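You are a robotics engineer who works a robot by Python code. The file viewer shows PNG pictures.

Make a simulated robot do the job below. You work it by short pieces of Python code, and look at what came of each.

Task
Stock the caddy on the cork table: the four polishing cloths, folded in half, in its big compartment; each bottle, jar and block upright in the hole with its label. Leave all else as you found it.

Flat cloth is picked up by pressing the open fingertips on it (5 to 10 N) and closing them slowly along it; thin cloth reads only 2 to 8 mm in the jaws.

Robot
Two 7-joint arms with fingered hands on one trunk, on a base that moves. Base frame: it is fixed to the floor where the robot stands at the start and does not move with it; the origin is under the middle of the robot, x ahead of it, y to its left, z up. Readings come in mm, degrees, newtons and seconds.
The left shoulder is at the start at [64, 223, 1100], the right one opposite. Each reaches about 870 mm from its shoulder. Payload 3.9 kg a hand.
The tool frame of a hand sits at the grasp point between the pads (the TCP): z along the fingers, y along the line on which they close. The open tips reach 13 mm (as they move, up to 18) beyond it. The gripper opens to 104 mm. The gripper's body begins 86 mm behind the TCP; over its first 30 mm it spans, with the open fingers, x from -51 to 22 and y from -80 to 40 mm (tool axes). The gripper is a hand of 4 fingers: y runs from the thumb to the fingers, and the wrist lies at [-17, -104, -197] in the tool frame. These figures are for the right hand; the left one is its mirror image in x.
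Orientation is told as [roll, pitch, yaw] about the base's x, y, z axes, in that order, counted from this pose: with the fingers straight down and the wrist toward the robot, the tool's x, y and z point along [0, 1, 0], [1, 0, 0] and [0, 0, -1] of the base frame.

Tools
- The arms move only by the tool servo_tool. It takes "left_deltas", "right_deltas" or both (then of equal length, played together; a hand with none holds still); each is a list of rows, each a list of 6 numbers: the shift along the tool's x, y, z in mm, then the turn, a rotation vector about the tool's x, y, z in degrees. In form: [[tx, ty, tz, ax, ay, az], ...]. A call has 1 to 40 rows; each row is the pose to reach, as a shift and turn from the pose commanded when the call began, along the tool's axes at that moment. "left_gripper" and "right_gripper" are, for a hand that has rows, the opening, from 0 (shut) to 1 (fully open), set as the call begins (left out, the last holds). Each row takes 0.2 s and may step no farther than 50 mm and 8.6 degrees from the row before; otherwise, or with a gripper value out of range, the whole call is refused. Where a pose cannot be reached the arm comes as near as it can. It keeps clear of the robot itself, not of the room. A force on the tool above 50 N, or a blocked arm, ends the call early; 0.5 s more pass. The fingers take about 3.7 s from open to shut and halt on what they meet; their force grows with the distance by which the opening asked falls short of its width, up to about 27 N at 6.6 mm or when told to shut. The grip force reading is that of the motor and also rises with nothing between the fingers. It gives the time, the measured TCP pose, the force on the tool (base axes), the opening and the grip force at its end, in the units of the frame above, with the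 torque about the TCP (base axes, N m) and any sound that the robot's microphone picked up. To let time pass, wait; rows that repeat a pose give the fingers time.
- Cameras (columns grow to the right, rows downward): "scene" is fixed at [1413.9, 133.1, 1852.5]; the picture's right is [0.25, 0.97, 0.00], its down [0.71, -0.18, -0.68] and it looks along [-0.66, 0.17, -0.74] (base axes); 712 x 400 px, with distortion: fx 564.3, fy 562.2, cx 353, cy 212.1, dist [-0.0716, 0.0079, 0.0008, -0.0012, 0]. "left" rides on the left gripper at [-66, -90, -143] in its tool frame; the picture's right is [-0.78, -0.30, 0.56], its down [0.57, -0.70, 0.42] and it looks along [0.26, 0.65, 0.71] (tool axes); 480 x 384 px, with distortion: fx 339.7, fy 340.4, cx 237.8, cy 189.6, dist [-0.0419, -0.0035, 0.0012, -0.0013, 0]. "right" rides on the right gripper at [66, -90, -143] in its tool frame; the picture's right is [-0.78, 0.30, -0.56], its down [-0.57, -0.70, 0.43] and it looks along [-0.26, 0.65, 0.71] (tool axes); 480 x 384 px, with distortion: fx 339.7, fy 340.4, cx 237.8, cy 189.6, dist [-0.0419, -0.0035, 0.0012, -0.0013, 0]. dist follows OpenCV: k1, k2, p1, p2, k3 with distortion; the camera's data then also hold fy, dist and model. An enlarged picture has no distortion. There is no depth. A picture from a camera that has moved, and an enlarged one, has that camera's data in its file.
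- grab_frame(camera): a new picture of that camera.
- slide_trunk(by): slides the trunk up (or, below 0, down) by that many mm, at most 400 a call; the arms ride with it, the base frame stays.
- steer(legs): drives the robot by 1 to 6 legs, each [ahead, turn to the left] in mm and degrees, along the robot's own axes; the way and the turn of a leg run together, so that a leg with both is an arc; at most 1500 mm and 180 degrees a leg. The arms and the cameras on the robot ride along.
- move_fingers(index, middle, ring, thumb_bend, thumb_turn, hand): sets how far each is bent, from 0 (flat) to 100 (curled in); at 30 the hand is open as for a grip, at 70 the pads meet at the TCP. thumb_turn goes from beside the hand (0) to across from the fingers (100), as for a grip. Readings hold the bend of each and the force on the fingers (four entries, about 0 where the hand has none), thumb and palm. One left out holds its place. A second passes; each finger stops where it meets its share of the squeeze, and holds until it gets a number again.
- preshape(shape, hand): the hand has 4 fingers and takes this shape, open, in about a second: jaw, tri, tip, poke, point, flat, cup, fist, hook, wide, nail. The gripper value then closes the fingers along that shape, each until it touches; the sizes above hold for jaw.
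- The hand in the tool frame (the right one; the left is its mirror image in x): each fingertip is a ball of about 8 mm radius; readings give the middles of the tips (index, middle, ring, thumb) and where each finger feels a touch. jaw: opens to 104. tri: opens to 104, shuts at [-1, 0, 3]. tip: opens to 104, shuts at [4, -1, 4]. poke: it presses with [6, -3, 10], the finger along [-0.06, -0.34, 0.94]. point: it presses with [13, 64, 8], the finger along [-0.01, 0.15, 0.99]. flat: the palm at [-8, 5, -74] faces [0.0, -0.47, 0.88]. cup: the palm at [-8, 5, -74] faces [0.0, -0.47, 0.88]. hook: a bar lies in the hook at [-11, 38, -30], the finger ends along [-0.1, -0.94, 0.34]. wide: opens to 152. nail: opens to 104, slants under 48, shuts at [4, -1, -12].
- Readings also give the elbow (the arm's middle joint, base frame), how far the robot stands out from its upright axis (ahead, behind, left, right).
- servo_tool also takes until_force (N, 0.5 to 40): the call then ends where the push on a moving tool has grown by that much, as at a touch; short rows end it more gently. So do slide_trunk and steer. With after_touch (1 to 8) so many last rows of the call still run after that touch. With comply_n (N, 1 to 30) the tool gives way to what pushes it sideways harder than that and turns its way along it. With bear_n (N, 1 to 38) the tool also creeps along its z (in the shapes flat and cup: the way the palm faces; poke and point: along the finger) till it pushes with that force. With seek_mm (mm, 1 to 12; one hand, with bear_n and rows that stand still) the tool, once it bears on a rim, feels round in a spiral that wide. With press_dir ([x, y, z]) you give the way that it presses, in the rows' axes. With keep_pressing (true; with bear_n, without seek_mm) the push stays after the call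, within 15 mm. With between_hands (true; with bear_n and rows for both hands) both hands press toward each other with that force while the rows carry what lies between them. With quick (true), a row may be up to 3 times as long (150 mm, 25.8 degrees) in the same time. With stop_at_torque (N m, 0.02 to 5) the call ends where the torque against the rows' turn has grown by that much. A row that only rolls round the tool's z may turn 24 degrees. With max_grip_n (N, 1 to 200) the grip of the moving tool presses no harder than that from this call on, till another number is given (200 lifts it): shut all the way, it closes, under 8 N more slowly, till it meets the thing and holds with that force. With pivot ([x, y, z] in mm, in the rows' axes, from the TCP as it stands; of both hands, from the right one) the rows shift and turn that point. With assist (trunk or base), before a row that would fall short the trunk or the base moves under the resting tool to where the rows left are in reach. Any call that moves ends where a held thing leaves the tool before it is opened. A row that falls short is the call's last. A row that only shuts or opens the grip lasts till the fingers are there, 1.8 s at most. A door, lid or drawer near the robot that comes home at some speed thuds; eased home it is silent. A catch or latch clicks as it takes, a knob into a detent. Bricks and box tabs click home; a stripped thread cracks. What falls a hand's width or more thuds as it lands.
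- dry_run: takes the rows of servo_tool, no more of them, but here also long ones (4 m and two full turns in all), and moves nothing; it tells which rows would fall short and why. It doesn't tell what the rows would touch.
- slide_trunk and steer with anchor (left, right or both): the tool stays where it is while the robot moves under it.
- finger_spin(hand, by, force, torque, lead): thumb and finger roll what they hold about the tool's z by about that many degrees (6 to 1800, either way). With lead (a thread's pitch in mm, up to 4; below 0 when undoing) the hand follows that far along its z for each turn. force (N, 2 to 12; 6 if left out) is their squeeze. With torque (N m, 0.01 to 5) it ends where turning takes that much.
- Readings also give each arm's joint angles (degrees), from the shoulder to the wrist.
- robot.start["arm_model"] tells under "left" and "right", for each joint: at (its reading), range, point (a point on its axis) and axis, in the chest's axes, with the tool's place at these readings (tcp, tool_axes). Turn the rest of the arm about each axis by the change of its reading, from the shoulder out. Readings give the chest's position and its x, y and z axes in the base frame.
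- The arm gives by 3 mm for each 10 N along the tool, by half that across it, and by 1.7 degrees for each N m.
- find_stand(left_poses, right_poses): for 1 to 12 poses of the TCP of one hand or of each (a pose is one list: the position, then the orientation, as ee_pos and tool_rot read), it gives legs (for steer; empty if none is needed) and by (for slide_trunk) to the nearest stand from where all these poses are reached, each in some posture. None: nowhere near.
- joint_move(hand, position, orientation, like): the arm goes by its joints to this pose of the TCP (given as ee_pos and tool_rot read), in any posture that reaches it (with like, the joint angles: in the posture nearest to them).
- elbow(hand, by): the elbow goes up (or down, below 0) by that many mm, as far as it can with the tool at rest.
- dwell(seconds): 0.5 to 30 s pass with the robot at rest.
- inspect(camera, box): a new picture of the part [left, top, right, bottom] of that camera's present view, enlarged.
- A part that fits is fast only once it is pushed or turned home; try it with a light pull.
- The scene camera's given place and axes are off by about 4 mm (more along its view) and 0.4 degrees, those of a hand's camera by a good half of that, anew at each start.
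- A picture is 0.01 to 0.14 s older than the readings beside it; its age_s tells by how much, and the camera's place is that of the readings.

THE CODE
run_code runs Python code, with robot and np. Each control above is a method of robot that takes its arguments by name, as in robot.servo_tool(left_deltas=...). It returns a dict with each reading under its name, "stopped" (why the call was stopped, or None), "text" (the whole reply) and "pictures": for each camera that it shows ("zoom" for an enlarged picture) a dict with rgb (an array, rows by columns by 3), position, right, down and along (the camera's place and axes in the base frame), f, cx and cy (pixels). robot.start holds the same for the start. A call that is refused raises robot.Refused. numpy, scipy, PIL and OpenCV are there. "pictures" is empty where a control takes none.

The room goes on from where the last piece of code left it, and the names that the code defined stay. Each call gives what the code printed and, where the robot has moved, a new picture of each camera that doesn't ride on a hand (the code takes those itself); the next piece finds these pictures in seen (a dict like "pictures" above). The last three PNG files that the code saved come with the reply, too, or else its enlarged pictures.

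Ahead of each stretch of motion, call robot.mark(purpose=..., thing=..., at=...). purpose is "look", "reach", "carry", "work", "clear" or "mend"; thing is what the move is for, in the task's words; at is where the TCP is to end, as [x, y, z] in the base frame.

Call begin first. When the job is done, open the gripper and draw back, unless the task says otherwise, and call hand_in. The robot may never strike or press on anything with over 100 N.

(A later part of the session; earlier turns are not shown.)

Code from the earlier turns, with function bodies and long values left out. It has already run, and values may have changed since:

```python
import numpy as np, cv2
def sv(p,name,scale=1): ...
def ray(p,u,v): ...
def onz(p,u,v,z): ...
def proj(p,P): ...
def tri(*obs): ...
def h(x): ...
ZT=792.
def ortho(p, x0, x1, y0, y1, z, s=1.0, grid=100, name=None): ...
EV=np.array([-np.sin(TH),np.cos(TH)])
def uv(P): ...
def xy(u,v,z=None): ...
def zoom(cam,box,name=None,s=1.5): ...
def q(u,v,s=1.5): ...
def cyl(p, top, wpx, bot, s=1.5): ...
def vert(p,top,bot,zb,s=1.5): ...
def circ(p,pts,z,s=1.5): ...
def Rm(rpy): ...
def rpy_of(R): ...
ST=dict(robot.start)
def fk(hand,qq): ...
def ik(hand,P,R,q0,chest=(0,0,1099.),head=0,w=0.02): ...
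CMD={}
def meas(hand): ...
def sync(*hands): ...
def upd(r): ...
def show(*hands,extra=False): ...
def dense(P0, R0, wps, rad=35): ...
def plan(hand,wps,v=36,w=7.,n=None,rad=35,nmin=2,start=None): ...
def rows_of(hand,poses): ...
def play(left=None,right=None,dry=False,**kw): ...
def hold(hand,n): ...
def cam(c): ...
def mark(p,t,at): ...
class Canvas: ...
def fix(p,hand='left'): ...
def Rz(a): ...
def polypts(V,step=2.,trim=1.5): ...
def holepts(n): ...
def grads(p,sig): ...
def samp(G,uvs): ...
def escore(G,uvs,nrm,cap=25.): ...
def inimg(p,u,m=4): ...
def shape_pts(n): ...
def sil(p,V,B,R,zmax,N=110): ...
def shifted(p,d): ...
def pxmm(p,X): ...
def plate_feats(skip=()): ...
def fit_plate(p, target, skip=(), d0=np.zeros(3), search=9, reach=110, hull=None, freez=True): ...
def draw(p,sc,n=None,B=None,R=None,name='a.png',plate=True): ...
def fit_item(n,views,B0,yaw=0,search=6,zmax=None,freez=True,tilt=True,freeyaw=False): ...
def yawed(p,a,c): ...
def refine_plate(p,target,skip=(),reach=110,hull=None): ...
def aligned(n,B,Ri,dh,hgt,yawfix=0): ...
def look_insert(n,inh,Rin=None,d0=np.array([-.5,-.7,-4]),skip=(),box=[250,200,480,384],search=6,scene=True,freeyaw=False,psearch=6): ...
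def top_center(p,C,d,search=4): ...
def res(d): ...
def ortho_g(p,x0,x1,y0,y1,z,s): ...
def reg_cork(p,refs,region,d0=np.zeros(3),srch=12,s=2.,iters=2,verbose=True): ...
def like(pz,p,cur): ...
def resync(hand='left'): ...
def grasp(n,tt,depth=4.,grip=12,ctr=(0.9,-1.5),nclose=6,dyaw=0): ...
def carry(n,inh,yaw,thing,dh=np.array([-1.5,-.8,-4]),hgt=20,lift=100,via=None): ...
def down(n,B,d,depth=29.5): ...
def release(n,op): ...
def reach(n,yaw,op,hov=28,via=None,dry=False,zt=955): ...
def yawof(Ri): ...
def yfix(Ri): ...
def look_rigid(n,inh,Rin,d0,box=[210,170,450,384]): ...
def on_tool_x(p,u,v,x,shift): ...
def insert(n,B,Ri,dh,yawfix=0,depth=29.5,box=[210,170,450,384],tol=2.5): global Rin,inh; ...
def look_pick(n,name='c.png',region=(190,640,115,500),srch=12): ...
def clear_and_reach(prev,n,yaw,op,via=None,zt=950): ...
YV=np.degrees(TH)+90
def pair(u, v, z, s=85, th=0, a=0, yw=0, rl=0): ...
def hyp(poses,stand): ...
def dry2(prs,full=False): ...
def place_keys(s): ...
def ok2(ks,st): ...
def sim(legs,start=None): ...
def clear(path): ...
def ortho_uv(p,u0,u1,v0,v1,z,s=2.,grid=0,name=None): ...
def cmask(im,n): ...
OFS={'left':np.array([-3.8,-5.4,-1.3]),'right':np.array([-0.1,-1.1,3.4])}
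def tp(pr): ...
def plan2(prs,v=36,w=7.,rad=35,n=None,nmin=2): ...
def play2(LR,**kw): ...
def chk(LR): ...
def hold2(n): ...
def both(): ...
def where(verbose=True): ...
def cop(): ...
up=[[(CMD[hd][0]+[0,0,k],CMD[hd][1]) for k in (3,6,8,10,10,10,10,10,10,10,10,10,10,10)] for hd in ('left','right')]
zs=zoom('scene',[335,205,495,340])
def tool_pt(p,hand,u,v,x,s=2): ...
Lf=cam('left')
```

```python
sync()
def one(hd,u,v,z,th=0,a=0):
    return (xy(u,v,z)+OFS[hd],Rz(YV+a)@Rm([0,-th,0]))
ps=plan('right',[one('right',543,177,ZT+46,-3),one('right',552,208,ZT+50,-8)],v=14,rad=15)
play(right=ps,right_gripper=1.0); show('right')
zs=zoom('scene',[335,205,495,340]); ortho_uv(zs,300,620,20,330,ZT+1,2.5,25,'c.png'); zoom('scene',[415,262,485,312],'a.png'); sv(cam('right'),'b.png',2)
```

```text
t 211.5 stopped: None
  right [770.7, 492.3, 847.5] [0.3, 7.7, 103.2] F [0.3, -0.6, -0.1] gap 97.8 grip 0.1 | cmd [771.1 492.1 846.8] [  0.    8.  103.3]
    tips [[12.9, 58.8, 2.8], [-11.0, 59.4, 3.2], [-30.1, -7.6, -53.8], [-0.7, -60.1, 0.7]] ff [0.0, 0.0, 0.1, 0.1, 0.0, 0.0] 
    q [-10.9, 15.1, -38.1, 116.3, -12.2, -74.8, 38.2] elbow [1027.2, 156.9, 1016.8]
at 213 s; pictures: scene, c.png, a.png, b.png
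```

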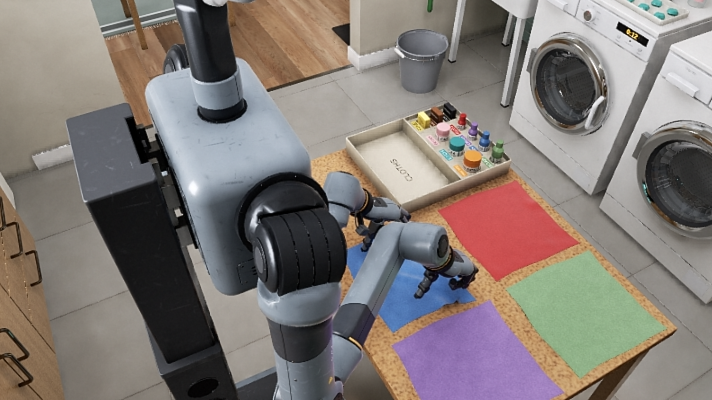

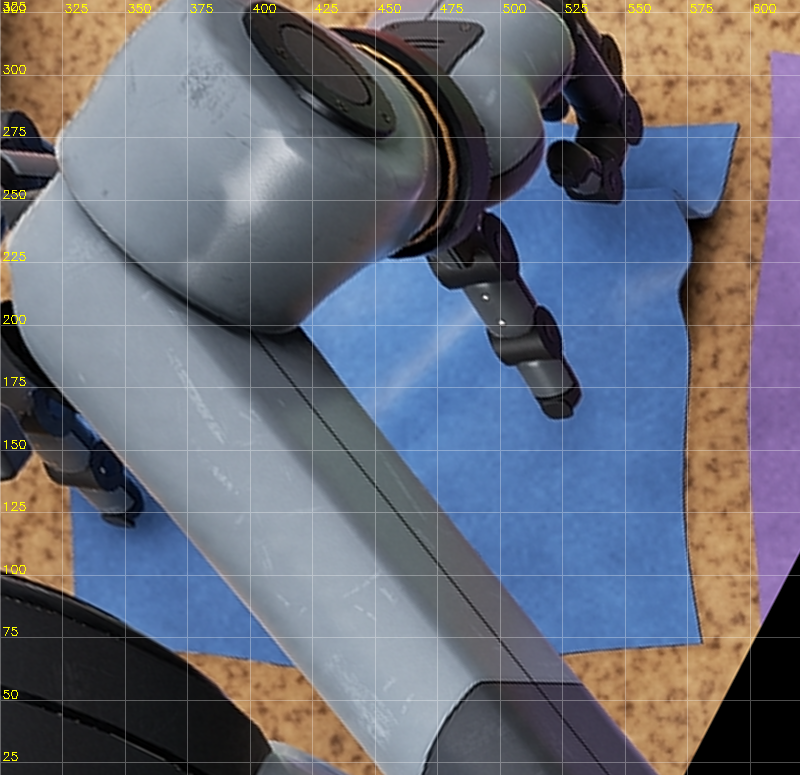

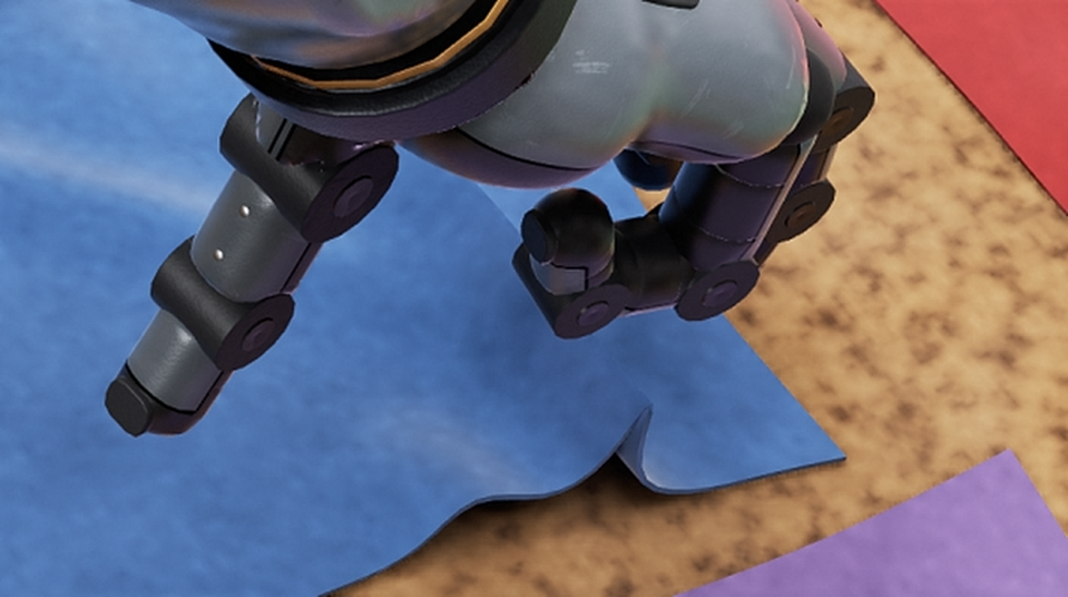

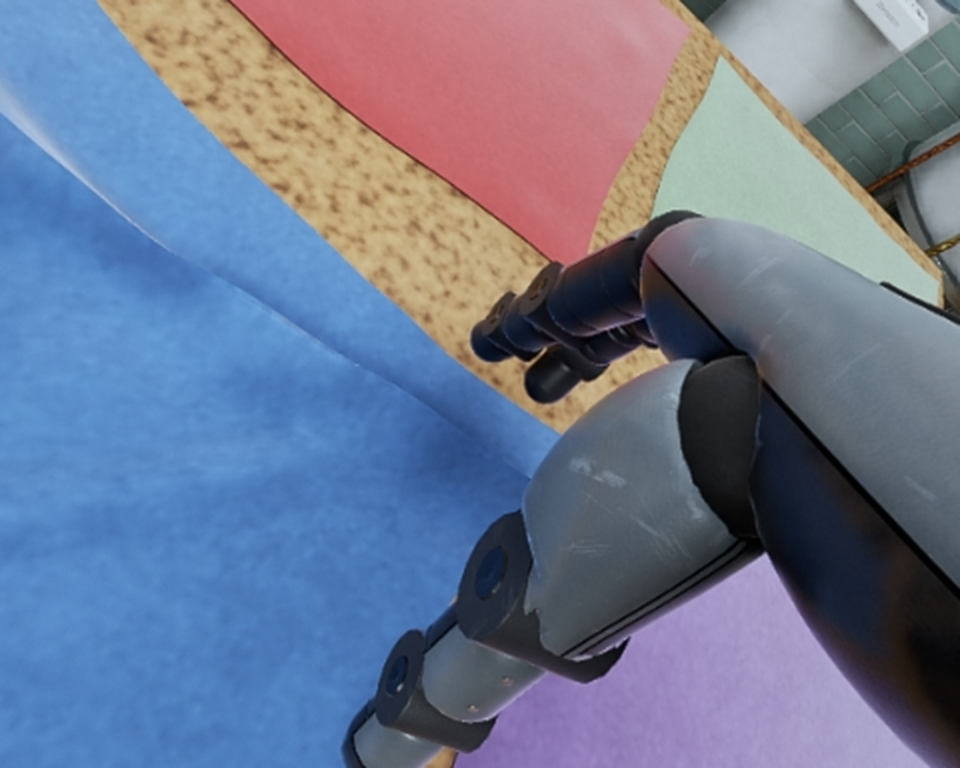

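```python
play(right=plan('right',[one('right',552,208,ZT+27,-8)],v=10))
P0,R0=CMD['right']; fw=np.r_[EV,0]
ps=[(P0,R0)]*4+[(P0+fw*k,R0) for k in (2,6,11,16,21,26,31,35,38,40)]
play(right=ps,bear_n=5); show('right'); cop()
zs=zoom('scene',[335,205,495,340]); ortho_uv(zs,300,620,20,350,ZT+1,2.5,25,'c.png'); zoom('scene',[415,255,495,312],'a.png'); sv(cam('left'),'b.png',2)
```

```text
t 220.2 stopped: None
  right [761.6, 529.2, 819.9] [0.2, 7.0, 103.1] F [1.2, -4.5, 5.7] gap 97.8 grip 0.0 | cmd [761.6 529.2 819.9] [  0.2   7.  103.1]
    tips [[12.9, 58.8, 2.8], [-11.1, 61.5, 3.8], [-30.1, -7.6, -53.8], [-0.7, -60.1, 0.7]] ff [0.0, 0.0, 0.0, 0.0, 0.0, 0.0] 
    q [-5.3, 13.3, -36.3, 106.2, -10.3, -69.8, 38.5] elbow [1012.8, 185.9, 1013.9]
left F tool [-0.   0.2  0. ] T [29.3  6.5  0. ] centre of pressure x,y -20958.6 94538.1
right F tool [-0.1 -5.3 -5.1] T [-374.1  -21.6   31.6] centre of pressure x,y -3.9 89.1
at 222 s; pictures: scene, c.png, a.png, b.png
```

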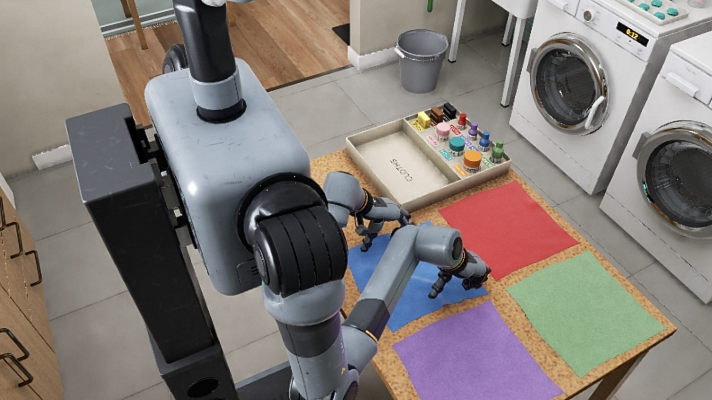

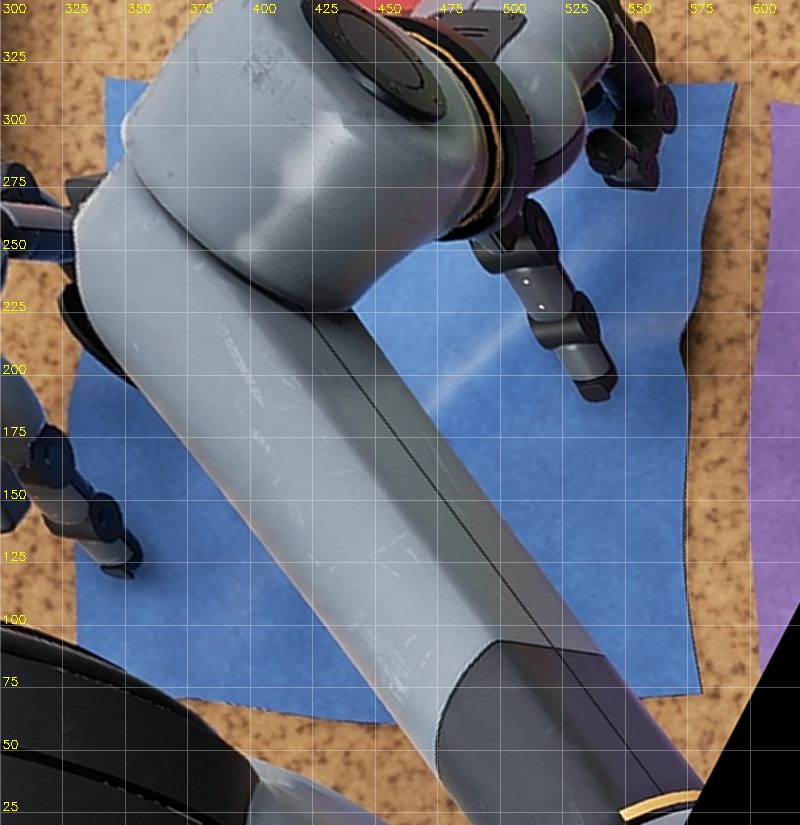

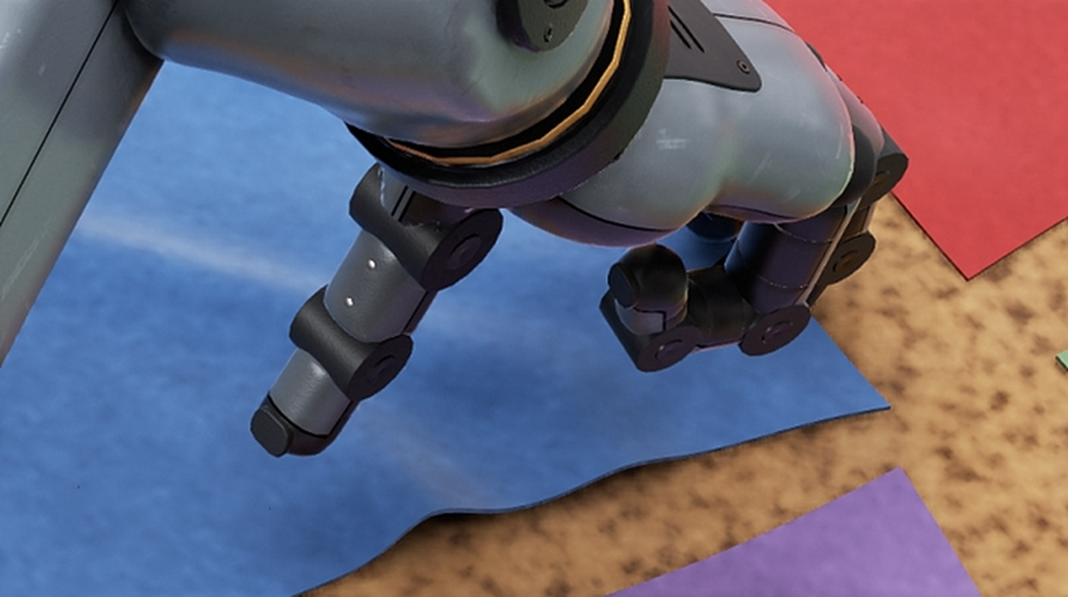

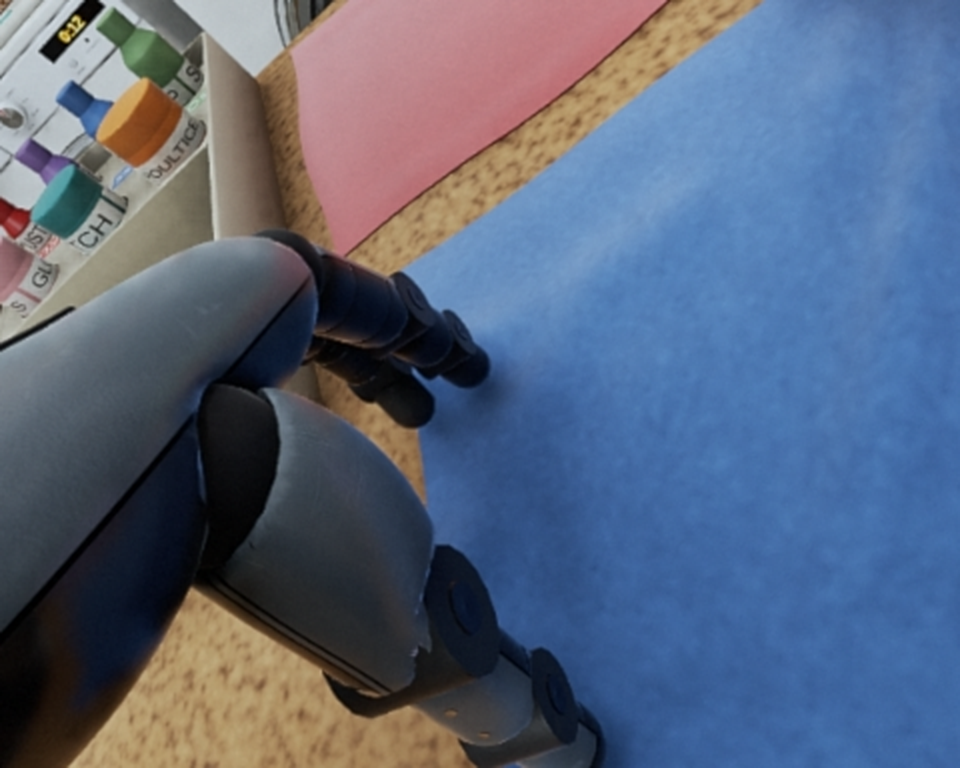

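```python
sync()
tg=tp(pair(453.5,194,ZT+24,90))
Lp=[(CMD['left'][0]+[0,0,3],None),tg[0]]; Rp=[(CMD['right'][0]+[0,0,14],None),(tg[1][0]+[0,0,8],tg[1][1]),tg[1]]
N=len(plan('right',Rp,v=14,rad=10))
play(left=plan('left',Lp,n=N),right=plan('right',Rp,v=14,rad=10),left_gripper=0.92,right_gripper=0.92); both()
mark('work','blue polishing cloth',xy(453.5,194,ZT+14))
play2(hold2(5),bear_n=8); cop()
def cloth_view(box=[335,205,495,340],reg=(300,620,20,350),name='c.png'):
    zs=zoom('scene',box); return ortho_uv(zs,*reg,ZT+1,2.5,25,name)
play2(hold2(4),g=0.64,bear_n=8); both(); cop()
cloth_view(); sv(cam('left'),'a.png',2); sv(cam('right'),'b.png',2)
```

```text
t 226.0 stopped: None
  left [589.7, 433.3, 815.5] [0.0, -0.1, 103.0] F [0.0, 0.1, 0.2] gap 91.6 grip 0.1 | cmd [589.5 432.2 816.1] [  0.    0.  103.3]
    tips [[-12.6, 54.7, 4.2], [10.8, 54.1, 3.8], [29.8, -7.1, -54.0], [0.0, -57.1, 2.4]] ff [0.0, 0.1, 0.0, 0.1, 0.0, 0.0] 
    q [-17.4, 16.4, -43.3, 112.0, -26.4, -61.6, 48.7] elbow [484.0, 2.0, 1024.0]
  right [766.7, 477.5, 818.6] [-0.2, 0.9, 103.8] F [0.2, -0.6, -0.2] gap 93.5 grip 0.1 | cmd [766.  476.5 820.8] [  0.    0.  103.3]
    tips [[12.2, 53.8, 3.7], [-11.3, 56.1, 3.6], [-30.1, -7.6, -53.8], [0.1, -56.0, 1.7]] ff [0.1, 0.1, 0.1, 0.1, 0.0, 0.1] 
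    q [-17.0, 16.3, -41.3, 113.0, -22.5, -61.9, 43.5] elbow [1036.1, 124.9, 1023.1]
left F tool [ 1.1 -0.6 -9. ] T [-178.5   61.5  -29.5] centre of pressure x,y 5.0 20.9
right F tool [-1.  -1.4 -6.7] T [-398.1  -97.2   51.9] centre of pressure x,y -12.2 62.5
t 229.2 stopped: stopped in row 4 (right hand): the held thing left the tool; the commanded pose is now the measured one
  left [589.8, 435.0, 807.3] [-0.1, -0.3, 103.0] F [-0.5, 1.2, 1.6] gap 22.2 grip 8.6 | cmd [589.8 435.  807.3] [ -0.1  -0.3 103. ]
    tips [[-8.5, 13.3, 3.3], [10.5, 19.6, 2.5], [30.1, -6.2, -62.8], [-0.8, -12.7, 0.3]] ff [0.0, 0.0, 0.1, 0.0, 0.0, 0.1] 
    q [-17.3, 16.2, -43.2, 110.4, -26.7, -60.0, 49.3] elbow [485.2, 1.9, 1024.1]
  right [764.8, 480.6, 812.8] [-0.1, -0.2, 103.8] F [0.0, -0.8, 0.6] gap 66.3 grip 0.2 | cmd [764.8 480.6 812.8] [ -0.1  -0.2 103.8]
    tips [[10.9, 43.1, 3.6], [-11.1, 40.1, 3.1], [-30.1, -7.6, -53.8], [0.2, -42.2, 2.7]] ff [0.0, 0.0, 0.1, 0.0, 0.0, 0.0] 
    q [-17.1, 16.0, -41.3, 111.4, -23.8, -59.6, 44.4] elbow [1034.9, 123.9, 1022.9]
  ! stopped in row 4 (right hand): the held thing left the tool; the commanded pose is now the measured one
left F tool [ 0.2  1.3 -1.6] T [31.5 -3.   9.9] centre of pressure x,y -3.9 -31.9
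right F tool [ 0.2 -0.8 -0.6] T [-43.8 -31.4  20. ] centre of pressure x,y -56.8 91.8
at 230 s; pictures: scene, c.png, a.png, b.png
```

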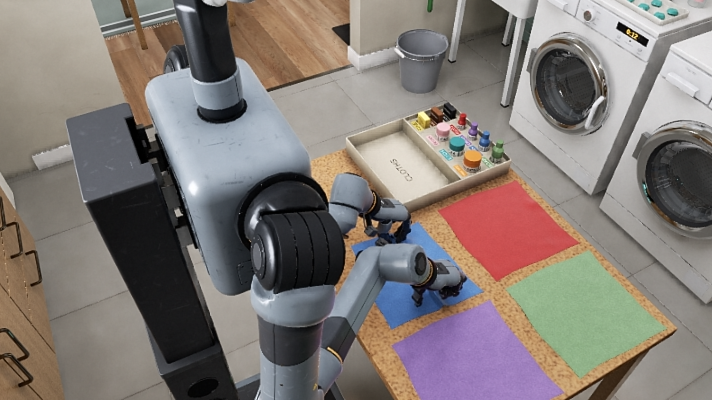

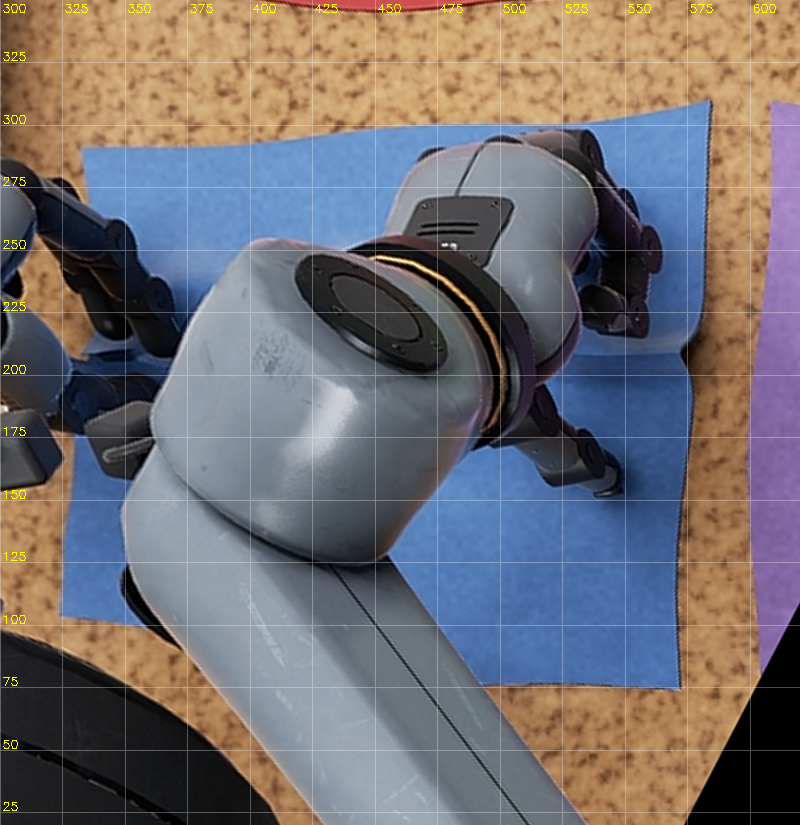

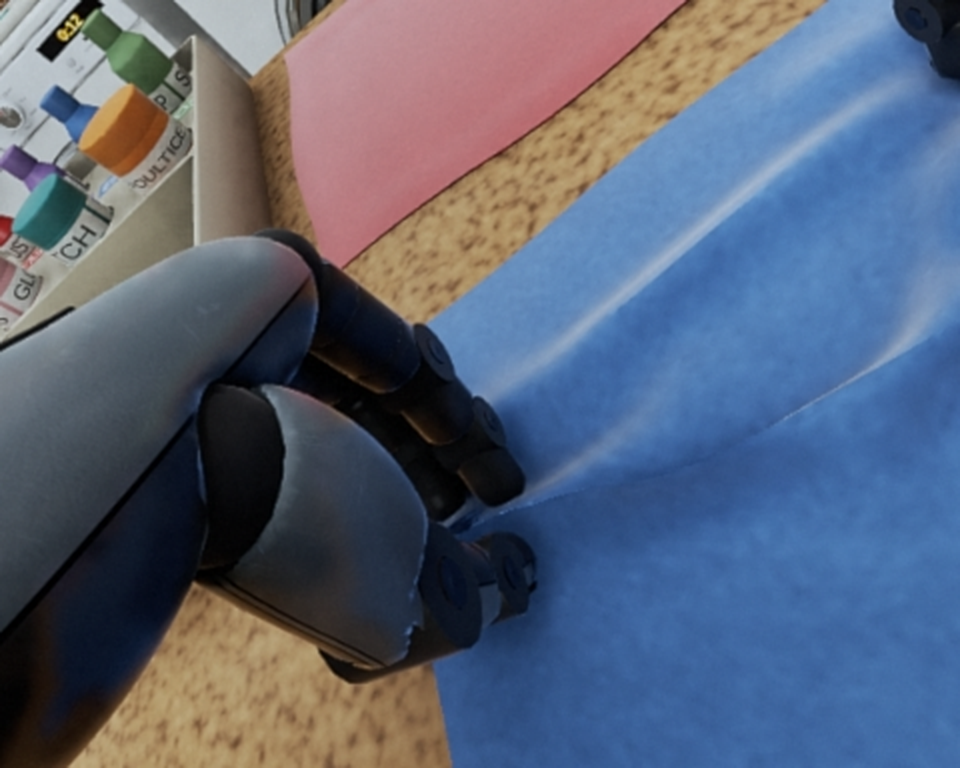

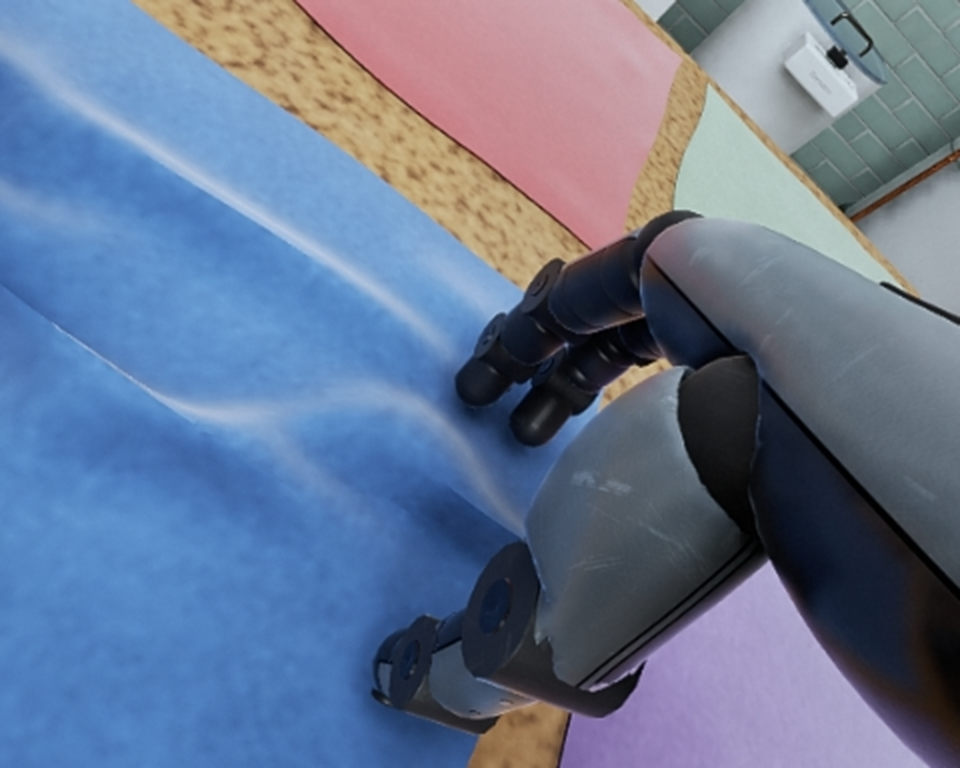

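```python
sync()
P0,R0=CMD['right']; Pt,Rt=one('right',543.5,188.5,ZT+18,0.4)
play(right=plan('right',[(P0+[0,0,4],None),(Pt+[0,0,2],Rt),(Pt,Rt)],v=5,rad=3)); both()
play(right=hold('right',5),bear_n=8); both(); cop()
cloth_view(); sv(cam('left'),'a.png',2); sv(cam('right'),'b.png',2)
```

```text
t 231.3 stopped: None
  left [589.7, 435.0, 808.3] [0.0, -0.3, 103.0] F [-0.5, 1.4, 3.0] gap 14.2 grip 0.4 | cmd [589.8 435.  807.3] [ -0.1  -0.3 103. ]
    tips [[-8.0, 11.1, 3.4], [11.2, 18.1, 3.7], [29.2, -7.7, -55.0], [0.2, -15.3, 2.8]] ff [0.0, 0.0, 0.0, 0.1, 0.0, 0.0] 
    q [-17.3, 16.2, -43.2, 110.5, -26.8, -60.1, 49.3] elbow [485.2, 1.9, 1024.1]
  right [767.6, 471.4, 814.4] [-0.1, -0.1, 103.3] F [0.1, -0.4, -0.1] gap 65.5 grip 0.1 | cmd [767.3 471.2 814.8] [  0.   -0.4 103.3]
    tips [[10.8, 40.5, 4.3], [-10.9, 40.7, 3.5], [-30.1, -7.6, -53.8], [-0.3, -41.7, 2.7]] ff [0.0, 0.0, 0.1, 0.0, 0.1, 0.0] 
    q [-18.8, 16.2, -41.7, 112.7, -25.0, -59.8, 44.9] elbow [1037.0, 115.0, 1025.9]
t 232.8 stopped: None
  left [589.8, 434.6, 808.4] [0.0, -0.4, 102.9] F [-0.6, 2.0, 3.0] gap 14.4 grip 0.4 | cmd [589.8 435.  807.3] [ -0.1  -0.3 103. ]
    tips [[-8.0, 11.1, 3.4], [11.2, 18.1, 3.7], [29.2, -7.7, -55.0], [0.2, -15.3, 2.8]] ff [0.0, 0.0, 0.0, 0.1, 0.0, 0.1] 
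    q [-17.3, 16.2, -43.2, 110.4, -26.8, -60.1, 49.3] elbow [485.1, 3.0, 1024.2]
  right [767.3, 471.9, 812.4] [-0.2, -0.5, 103.2] F [2.3, -1.8, 9.1] gap 67.0 grip 0.0 | cmd [767.3 471.9 812.4] [ -0.2  -0.5 103.2]
    tips [[10.8, 40.5, 4.3], [-10.6, 40.0, 4.0], [-30.1, -7.6, -53.8], [-0.1, -42.8, 3.3]] ff [0.1, 0.0, 0.1, 0.0, 0.0, 0.0] 
    q [-18.8, 16.0, -41.6, 112.0, -25.7, -59.1, 45.4] elbow [1036.0, 114.9, 1024.9]
left F tool [ 0.1  2.1 -3. ] T [10.6 43.5  0.3] centre of pressure x,y 13.9 -14.1
right F tool [-1.9 -2.2 -9.1] T [-105.8 -117.8   59.3] centre of pressure x,y -9.9 15.2
at 233 s; pictures: scene, c.png, a.png, b.png
```

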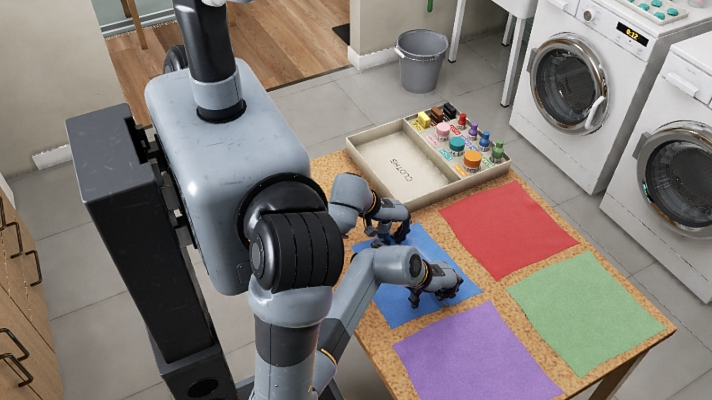

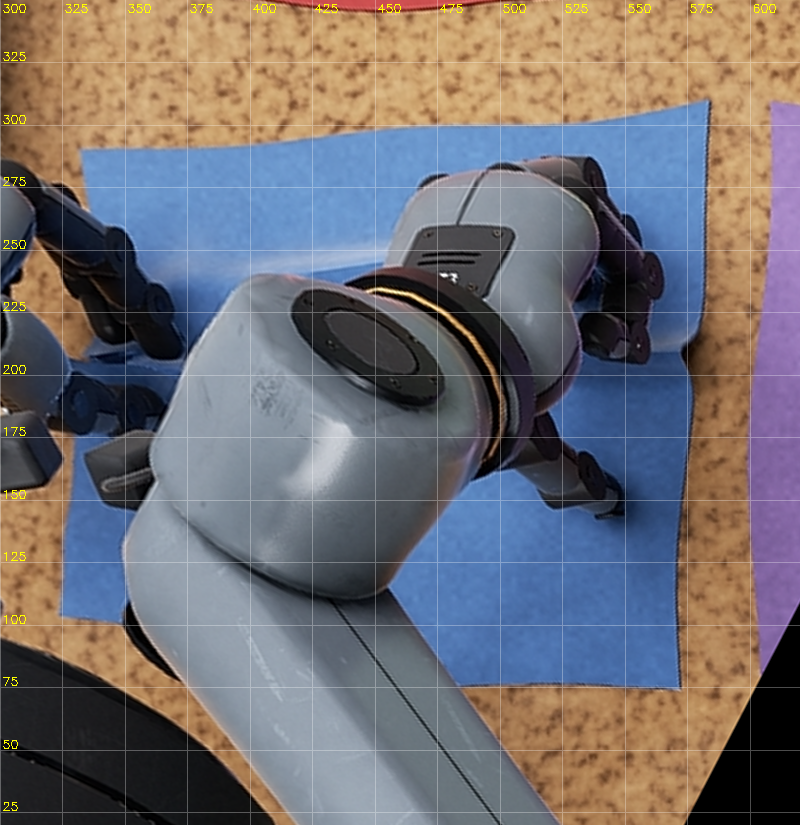

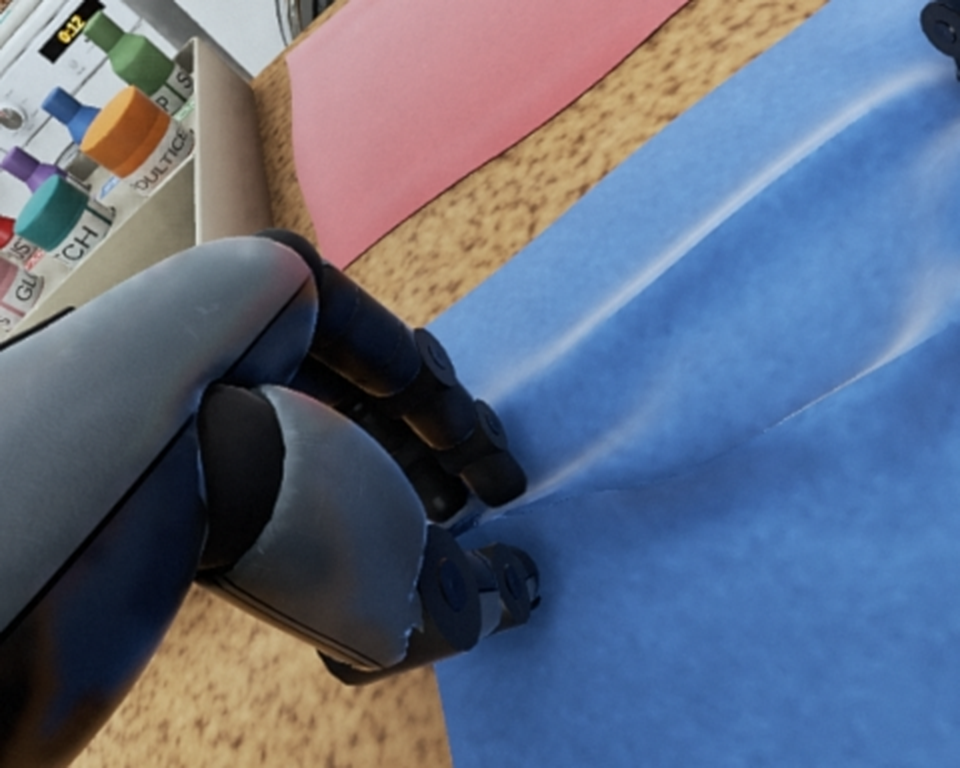

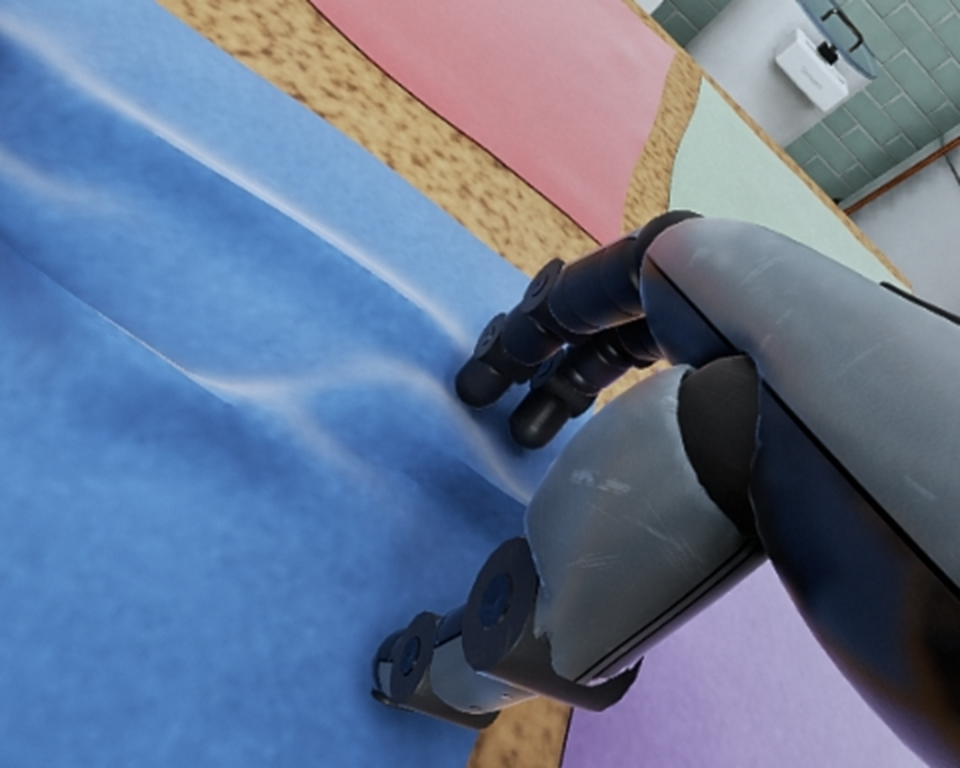

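```python
play(right=hold('right',6),right_gripper=0.0,bear_n=8); show('right')
play(left=hold('left',3),left_gripper=0.0); both(); cop()
cloth_view(); sv(cam('left'),'a.png',2); sv(cam('right'),'b.png',2)
```

```text
t 235.9 stopped: None
  right [767.0, 473.7, 815.5] [0.1, -1.0, 103.2] F [2.4, 0.4, 13.5] gap 0.8 grip 26.8 | cmd [767.  473.7 815.5] [  0.1  -1.  103.2]
    tips [[7.2, 2.9, 4.3], [-11.1, 2.3, 0.3], [-30.8, -5.5, -63.3], [-0.7, -5.5, -0.6]] ff [0.1, 0.0, 0.0, 0.0, 0.0, 0.0] 
    q [-18.8, 16.1, -41.5, 112.4, -25.6, -58.9, 45.3] elbow [1036.7, 114.9, 1025.0]
t 237.4 stopped: None
  left [590.4, 434.2, 808.1] [-0.1, -0.3, 103.0] F [1.0, 1.1, 1.9] gap 5.0 grip 26.6 | cmd [589.8 435.  807.3] [ -0.1  -0.3 103. ]
    tips [[-7.0, 8.4, 3.6], [11.2, 9.4, 1.9], [30.3, -5.8, -63.5], [0.5, -5.3, 0.2]] ff [0.0, 0.0, 0.1, 0.0, 0.1, 0.0] 
    q [-17.3, 16.2, -43.2, 110.4, -26.7, -60.1, 49.3] elbow [485.0, 2.1, 1024.0]
  right [767.7, 471.8, 812.0] [0.0, -0.6, 103.3] F [1.2, -1.0, 7.9] gap 0.0 grip 27.0 | cmd [767.  473.7 815.5] [  0.1  -1.  103.2]
    tips [[6.7, -0.4, 2.8], [-10.7, 1.1, 0.5], [-29.7, -5.2, -64.5], [-3.1, -5.2, 0.0]] ff [0.1, 0.1, 0.0, 0.0, 0.0, 0.0] 
    q [-18.9, 16.1, -41.6, 112.0, -25.6, -58.8, 45.3] elbow [1037.2, 115.0, 1026.2]
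left F tool [-1.2  0.9 -1.9] T [ 21.  -46.5   9.7] centre of pressure x,y -14.9 -17.9
right F tool [-0.9 -1.2 -7.9] T [12.  -7.4 -0.1] centre of pressure x,y 0.8 0.7
at 237 s; pictures: scene, c.png, a.png, b.png
```

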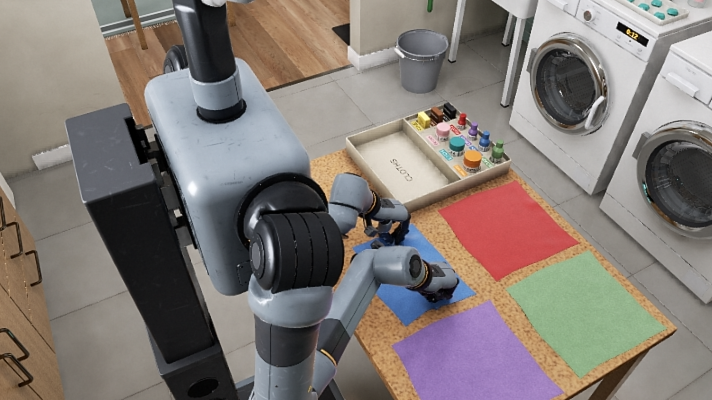

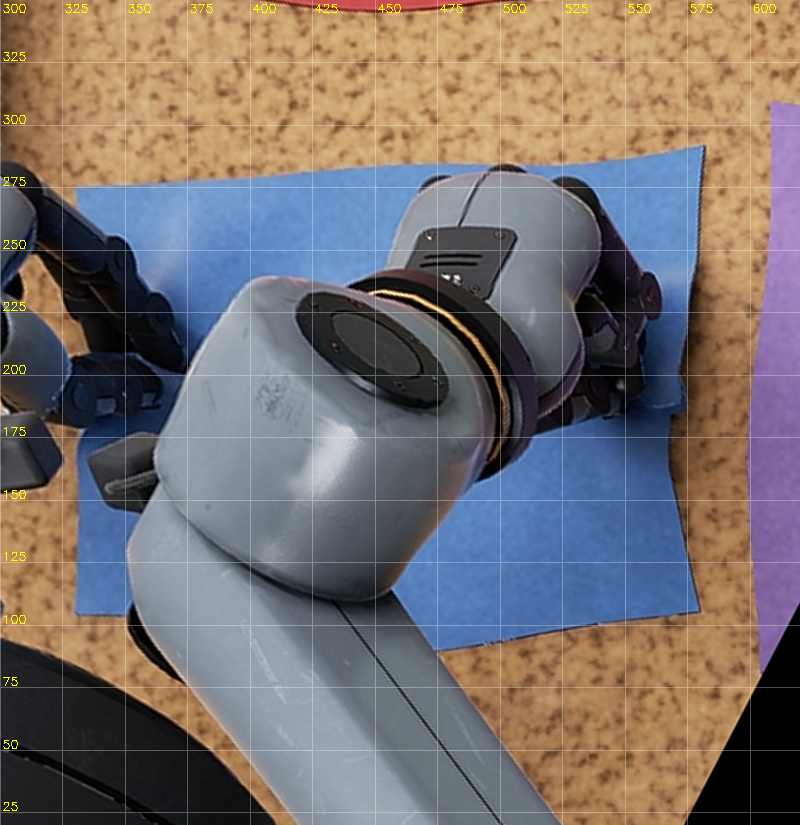

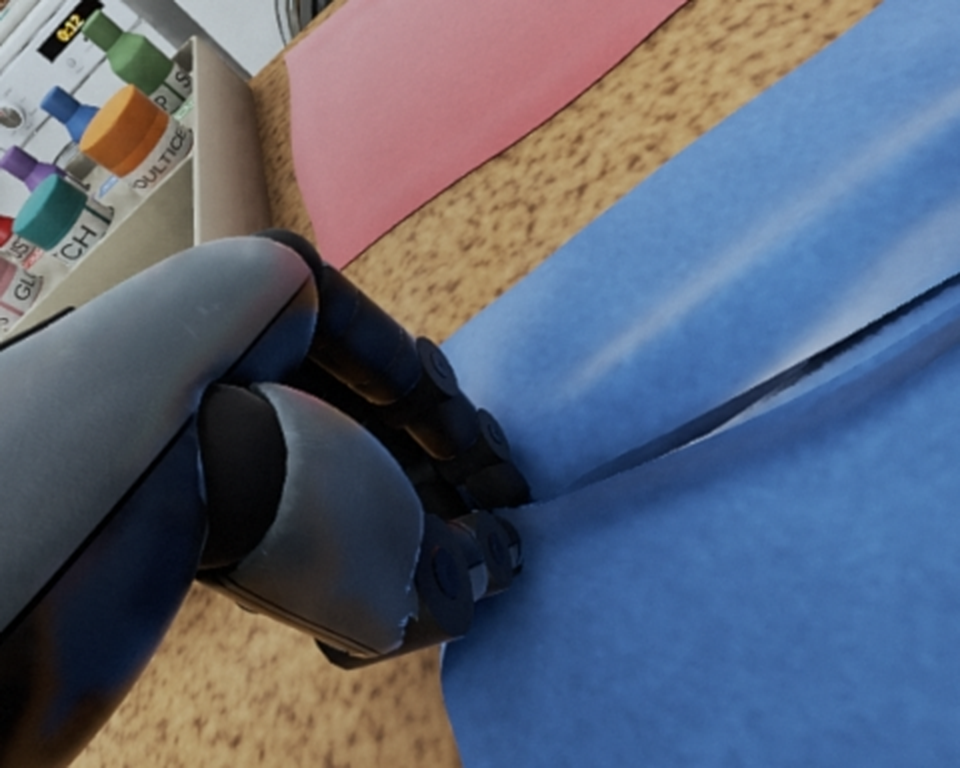

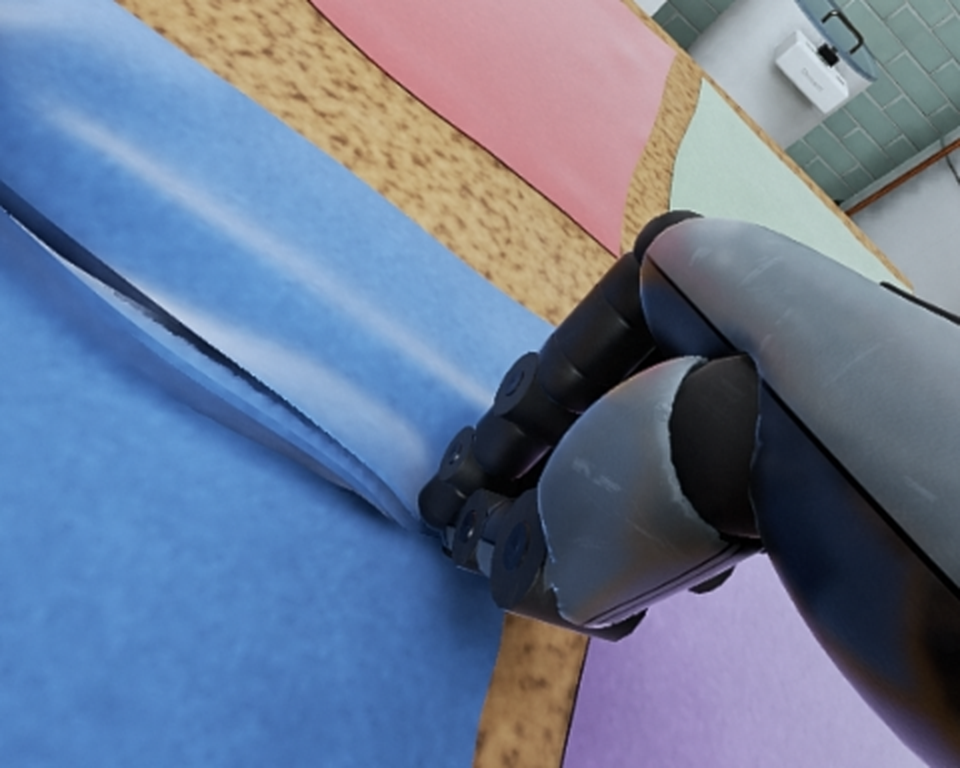

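```python
sync()
mark('carry','blue polishing cloth',xy(152,340,820))
Lc,Rc_=CMD['left'][0],CMD['right'][0]
LR=plan2([[(Lc+[0,0,47],Rm([0,0,YV])),(Rc_+[0,0,48],Rm([0,0,YV]))]],v=9)
play2(LR); both()
zoom('scene',[345,205,495,330],'c.png'); sv(cam('left'),'a.png',2); sv(cam('right'),'b.png',2)
```

```text
t 239.0 stopped: stopped in row 6 (right hand): the held thing left the tool; the commanded pose is now the measured one
  left [589.8, 434.7, 836.9] [-0.1, -0.2, 103.0] F [0.1, 0.2, -0.3] gap 0.3 grip 26.8 | cmd [589.8 434.7 836.9] [ -0.1  -0.2 103. ]
    tips [[-7.1, 7.5, 5.6], [11.2, 7.9, 2.4], [30.3, -4.1, -63.6], [1.3, -7.7, 0.9]] ff [0.0, 0.0, 0.0, 0.0, 0.1, 0.0] 
    q [-17.4, 16.2, -43.1, 115.6, -25.6, -64.7, 46.7] elbow [485.0, 2.1, 1024.0]
  right [767.4, 471.1, 838.6] [0.2, 0.1, 103.3] F [0.1, -0.5, -0.2] gap 0.0 grip 27.2 | cmd [767.4 471.1 838.6] [  0.2   0.1 103.3]
    tips [[7.0, -0.6, 3.5], [-11.4, 2.1, 1.1], [-29.7, -5.2, -64.5], [-1.7, -4.1, 0.1]] ff [0.1, 0.0, 0.0, 0.0, 0.0, 0.0] 
    q [-18.9, 16.1, -41.5, 117.0, -23.8, -63.7, 42.7] elbow [1037.2, 115.0, 1026.2]
  ! stopped in row 6 (right hand): the held thing left the tool; the commanded pose is now the measured one
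at 239 s; pictures: scene, c.png, a.png, b.png
```

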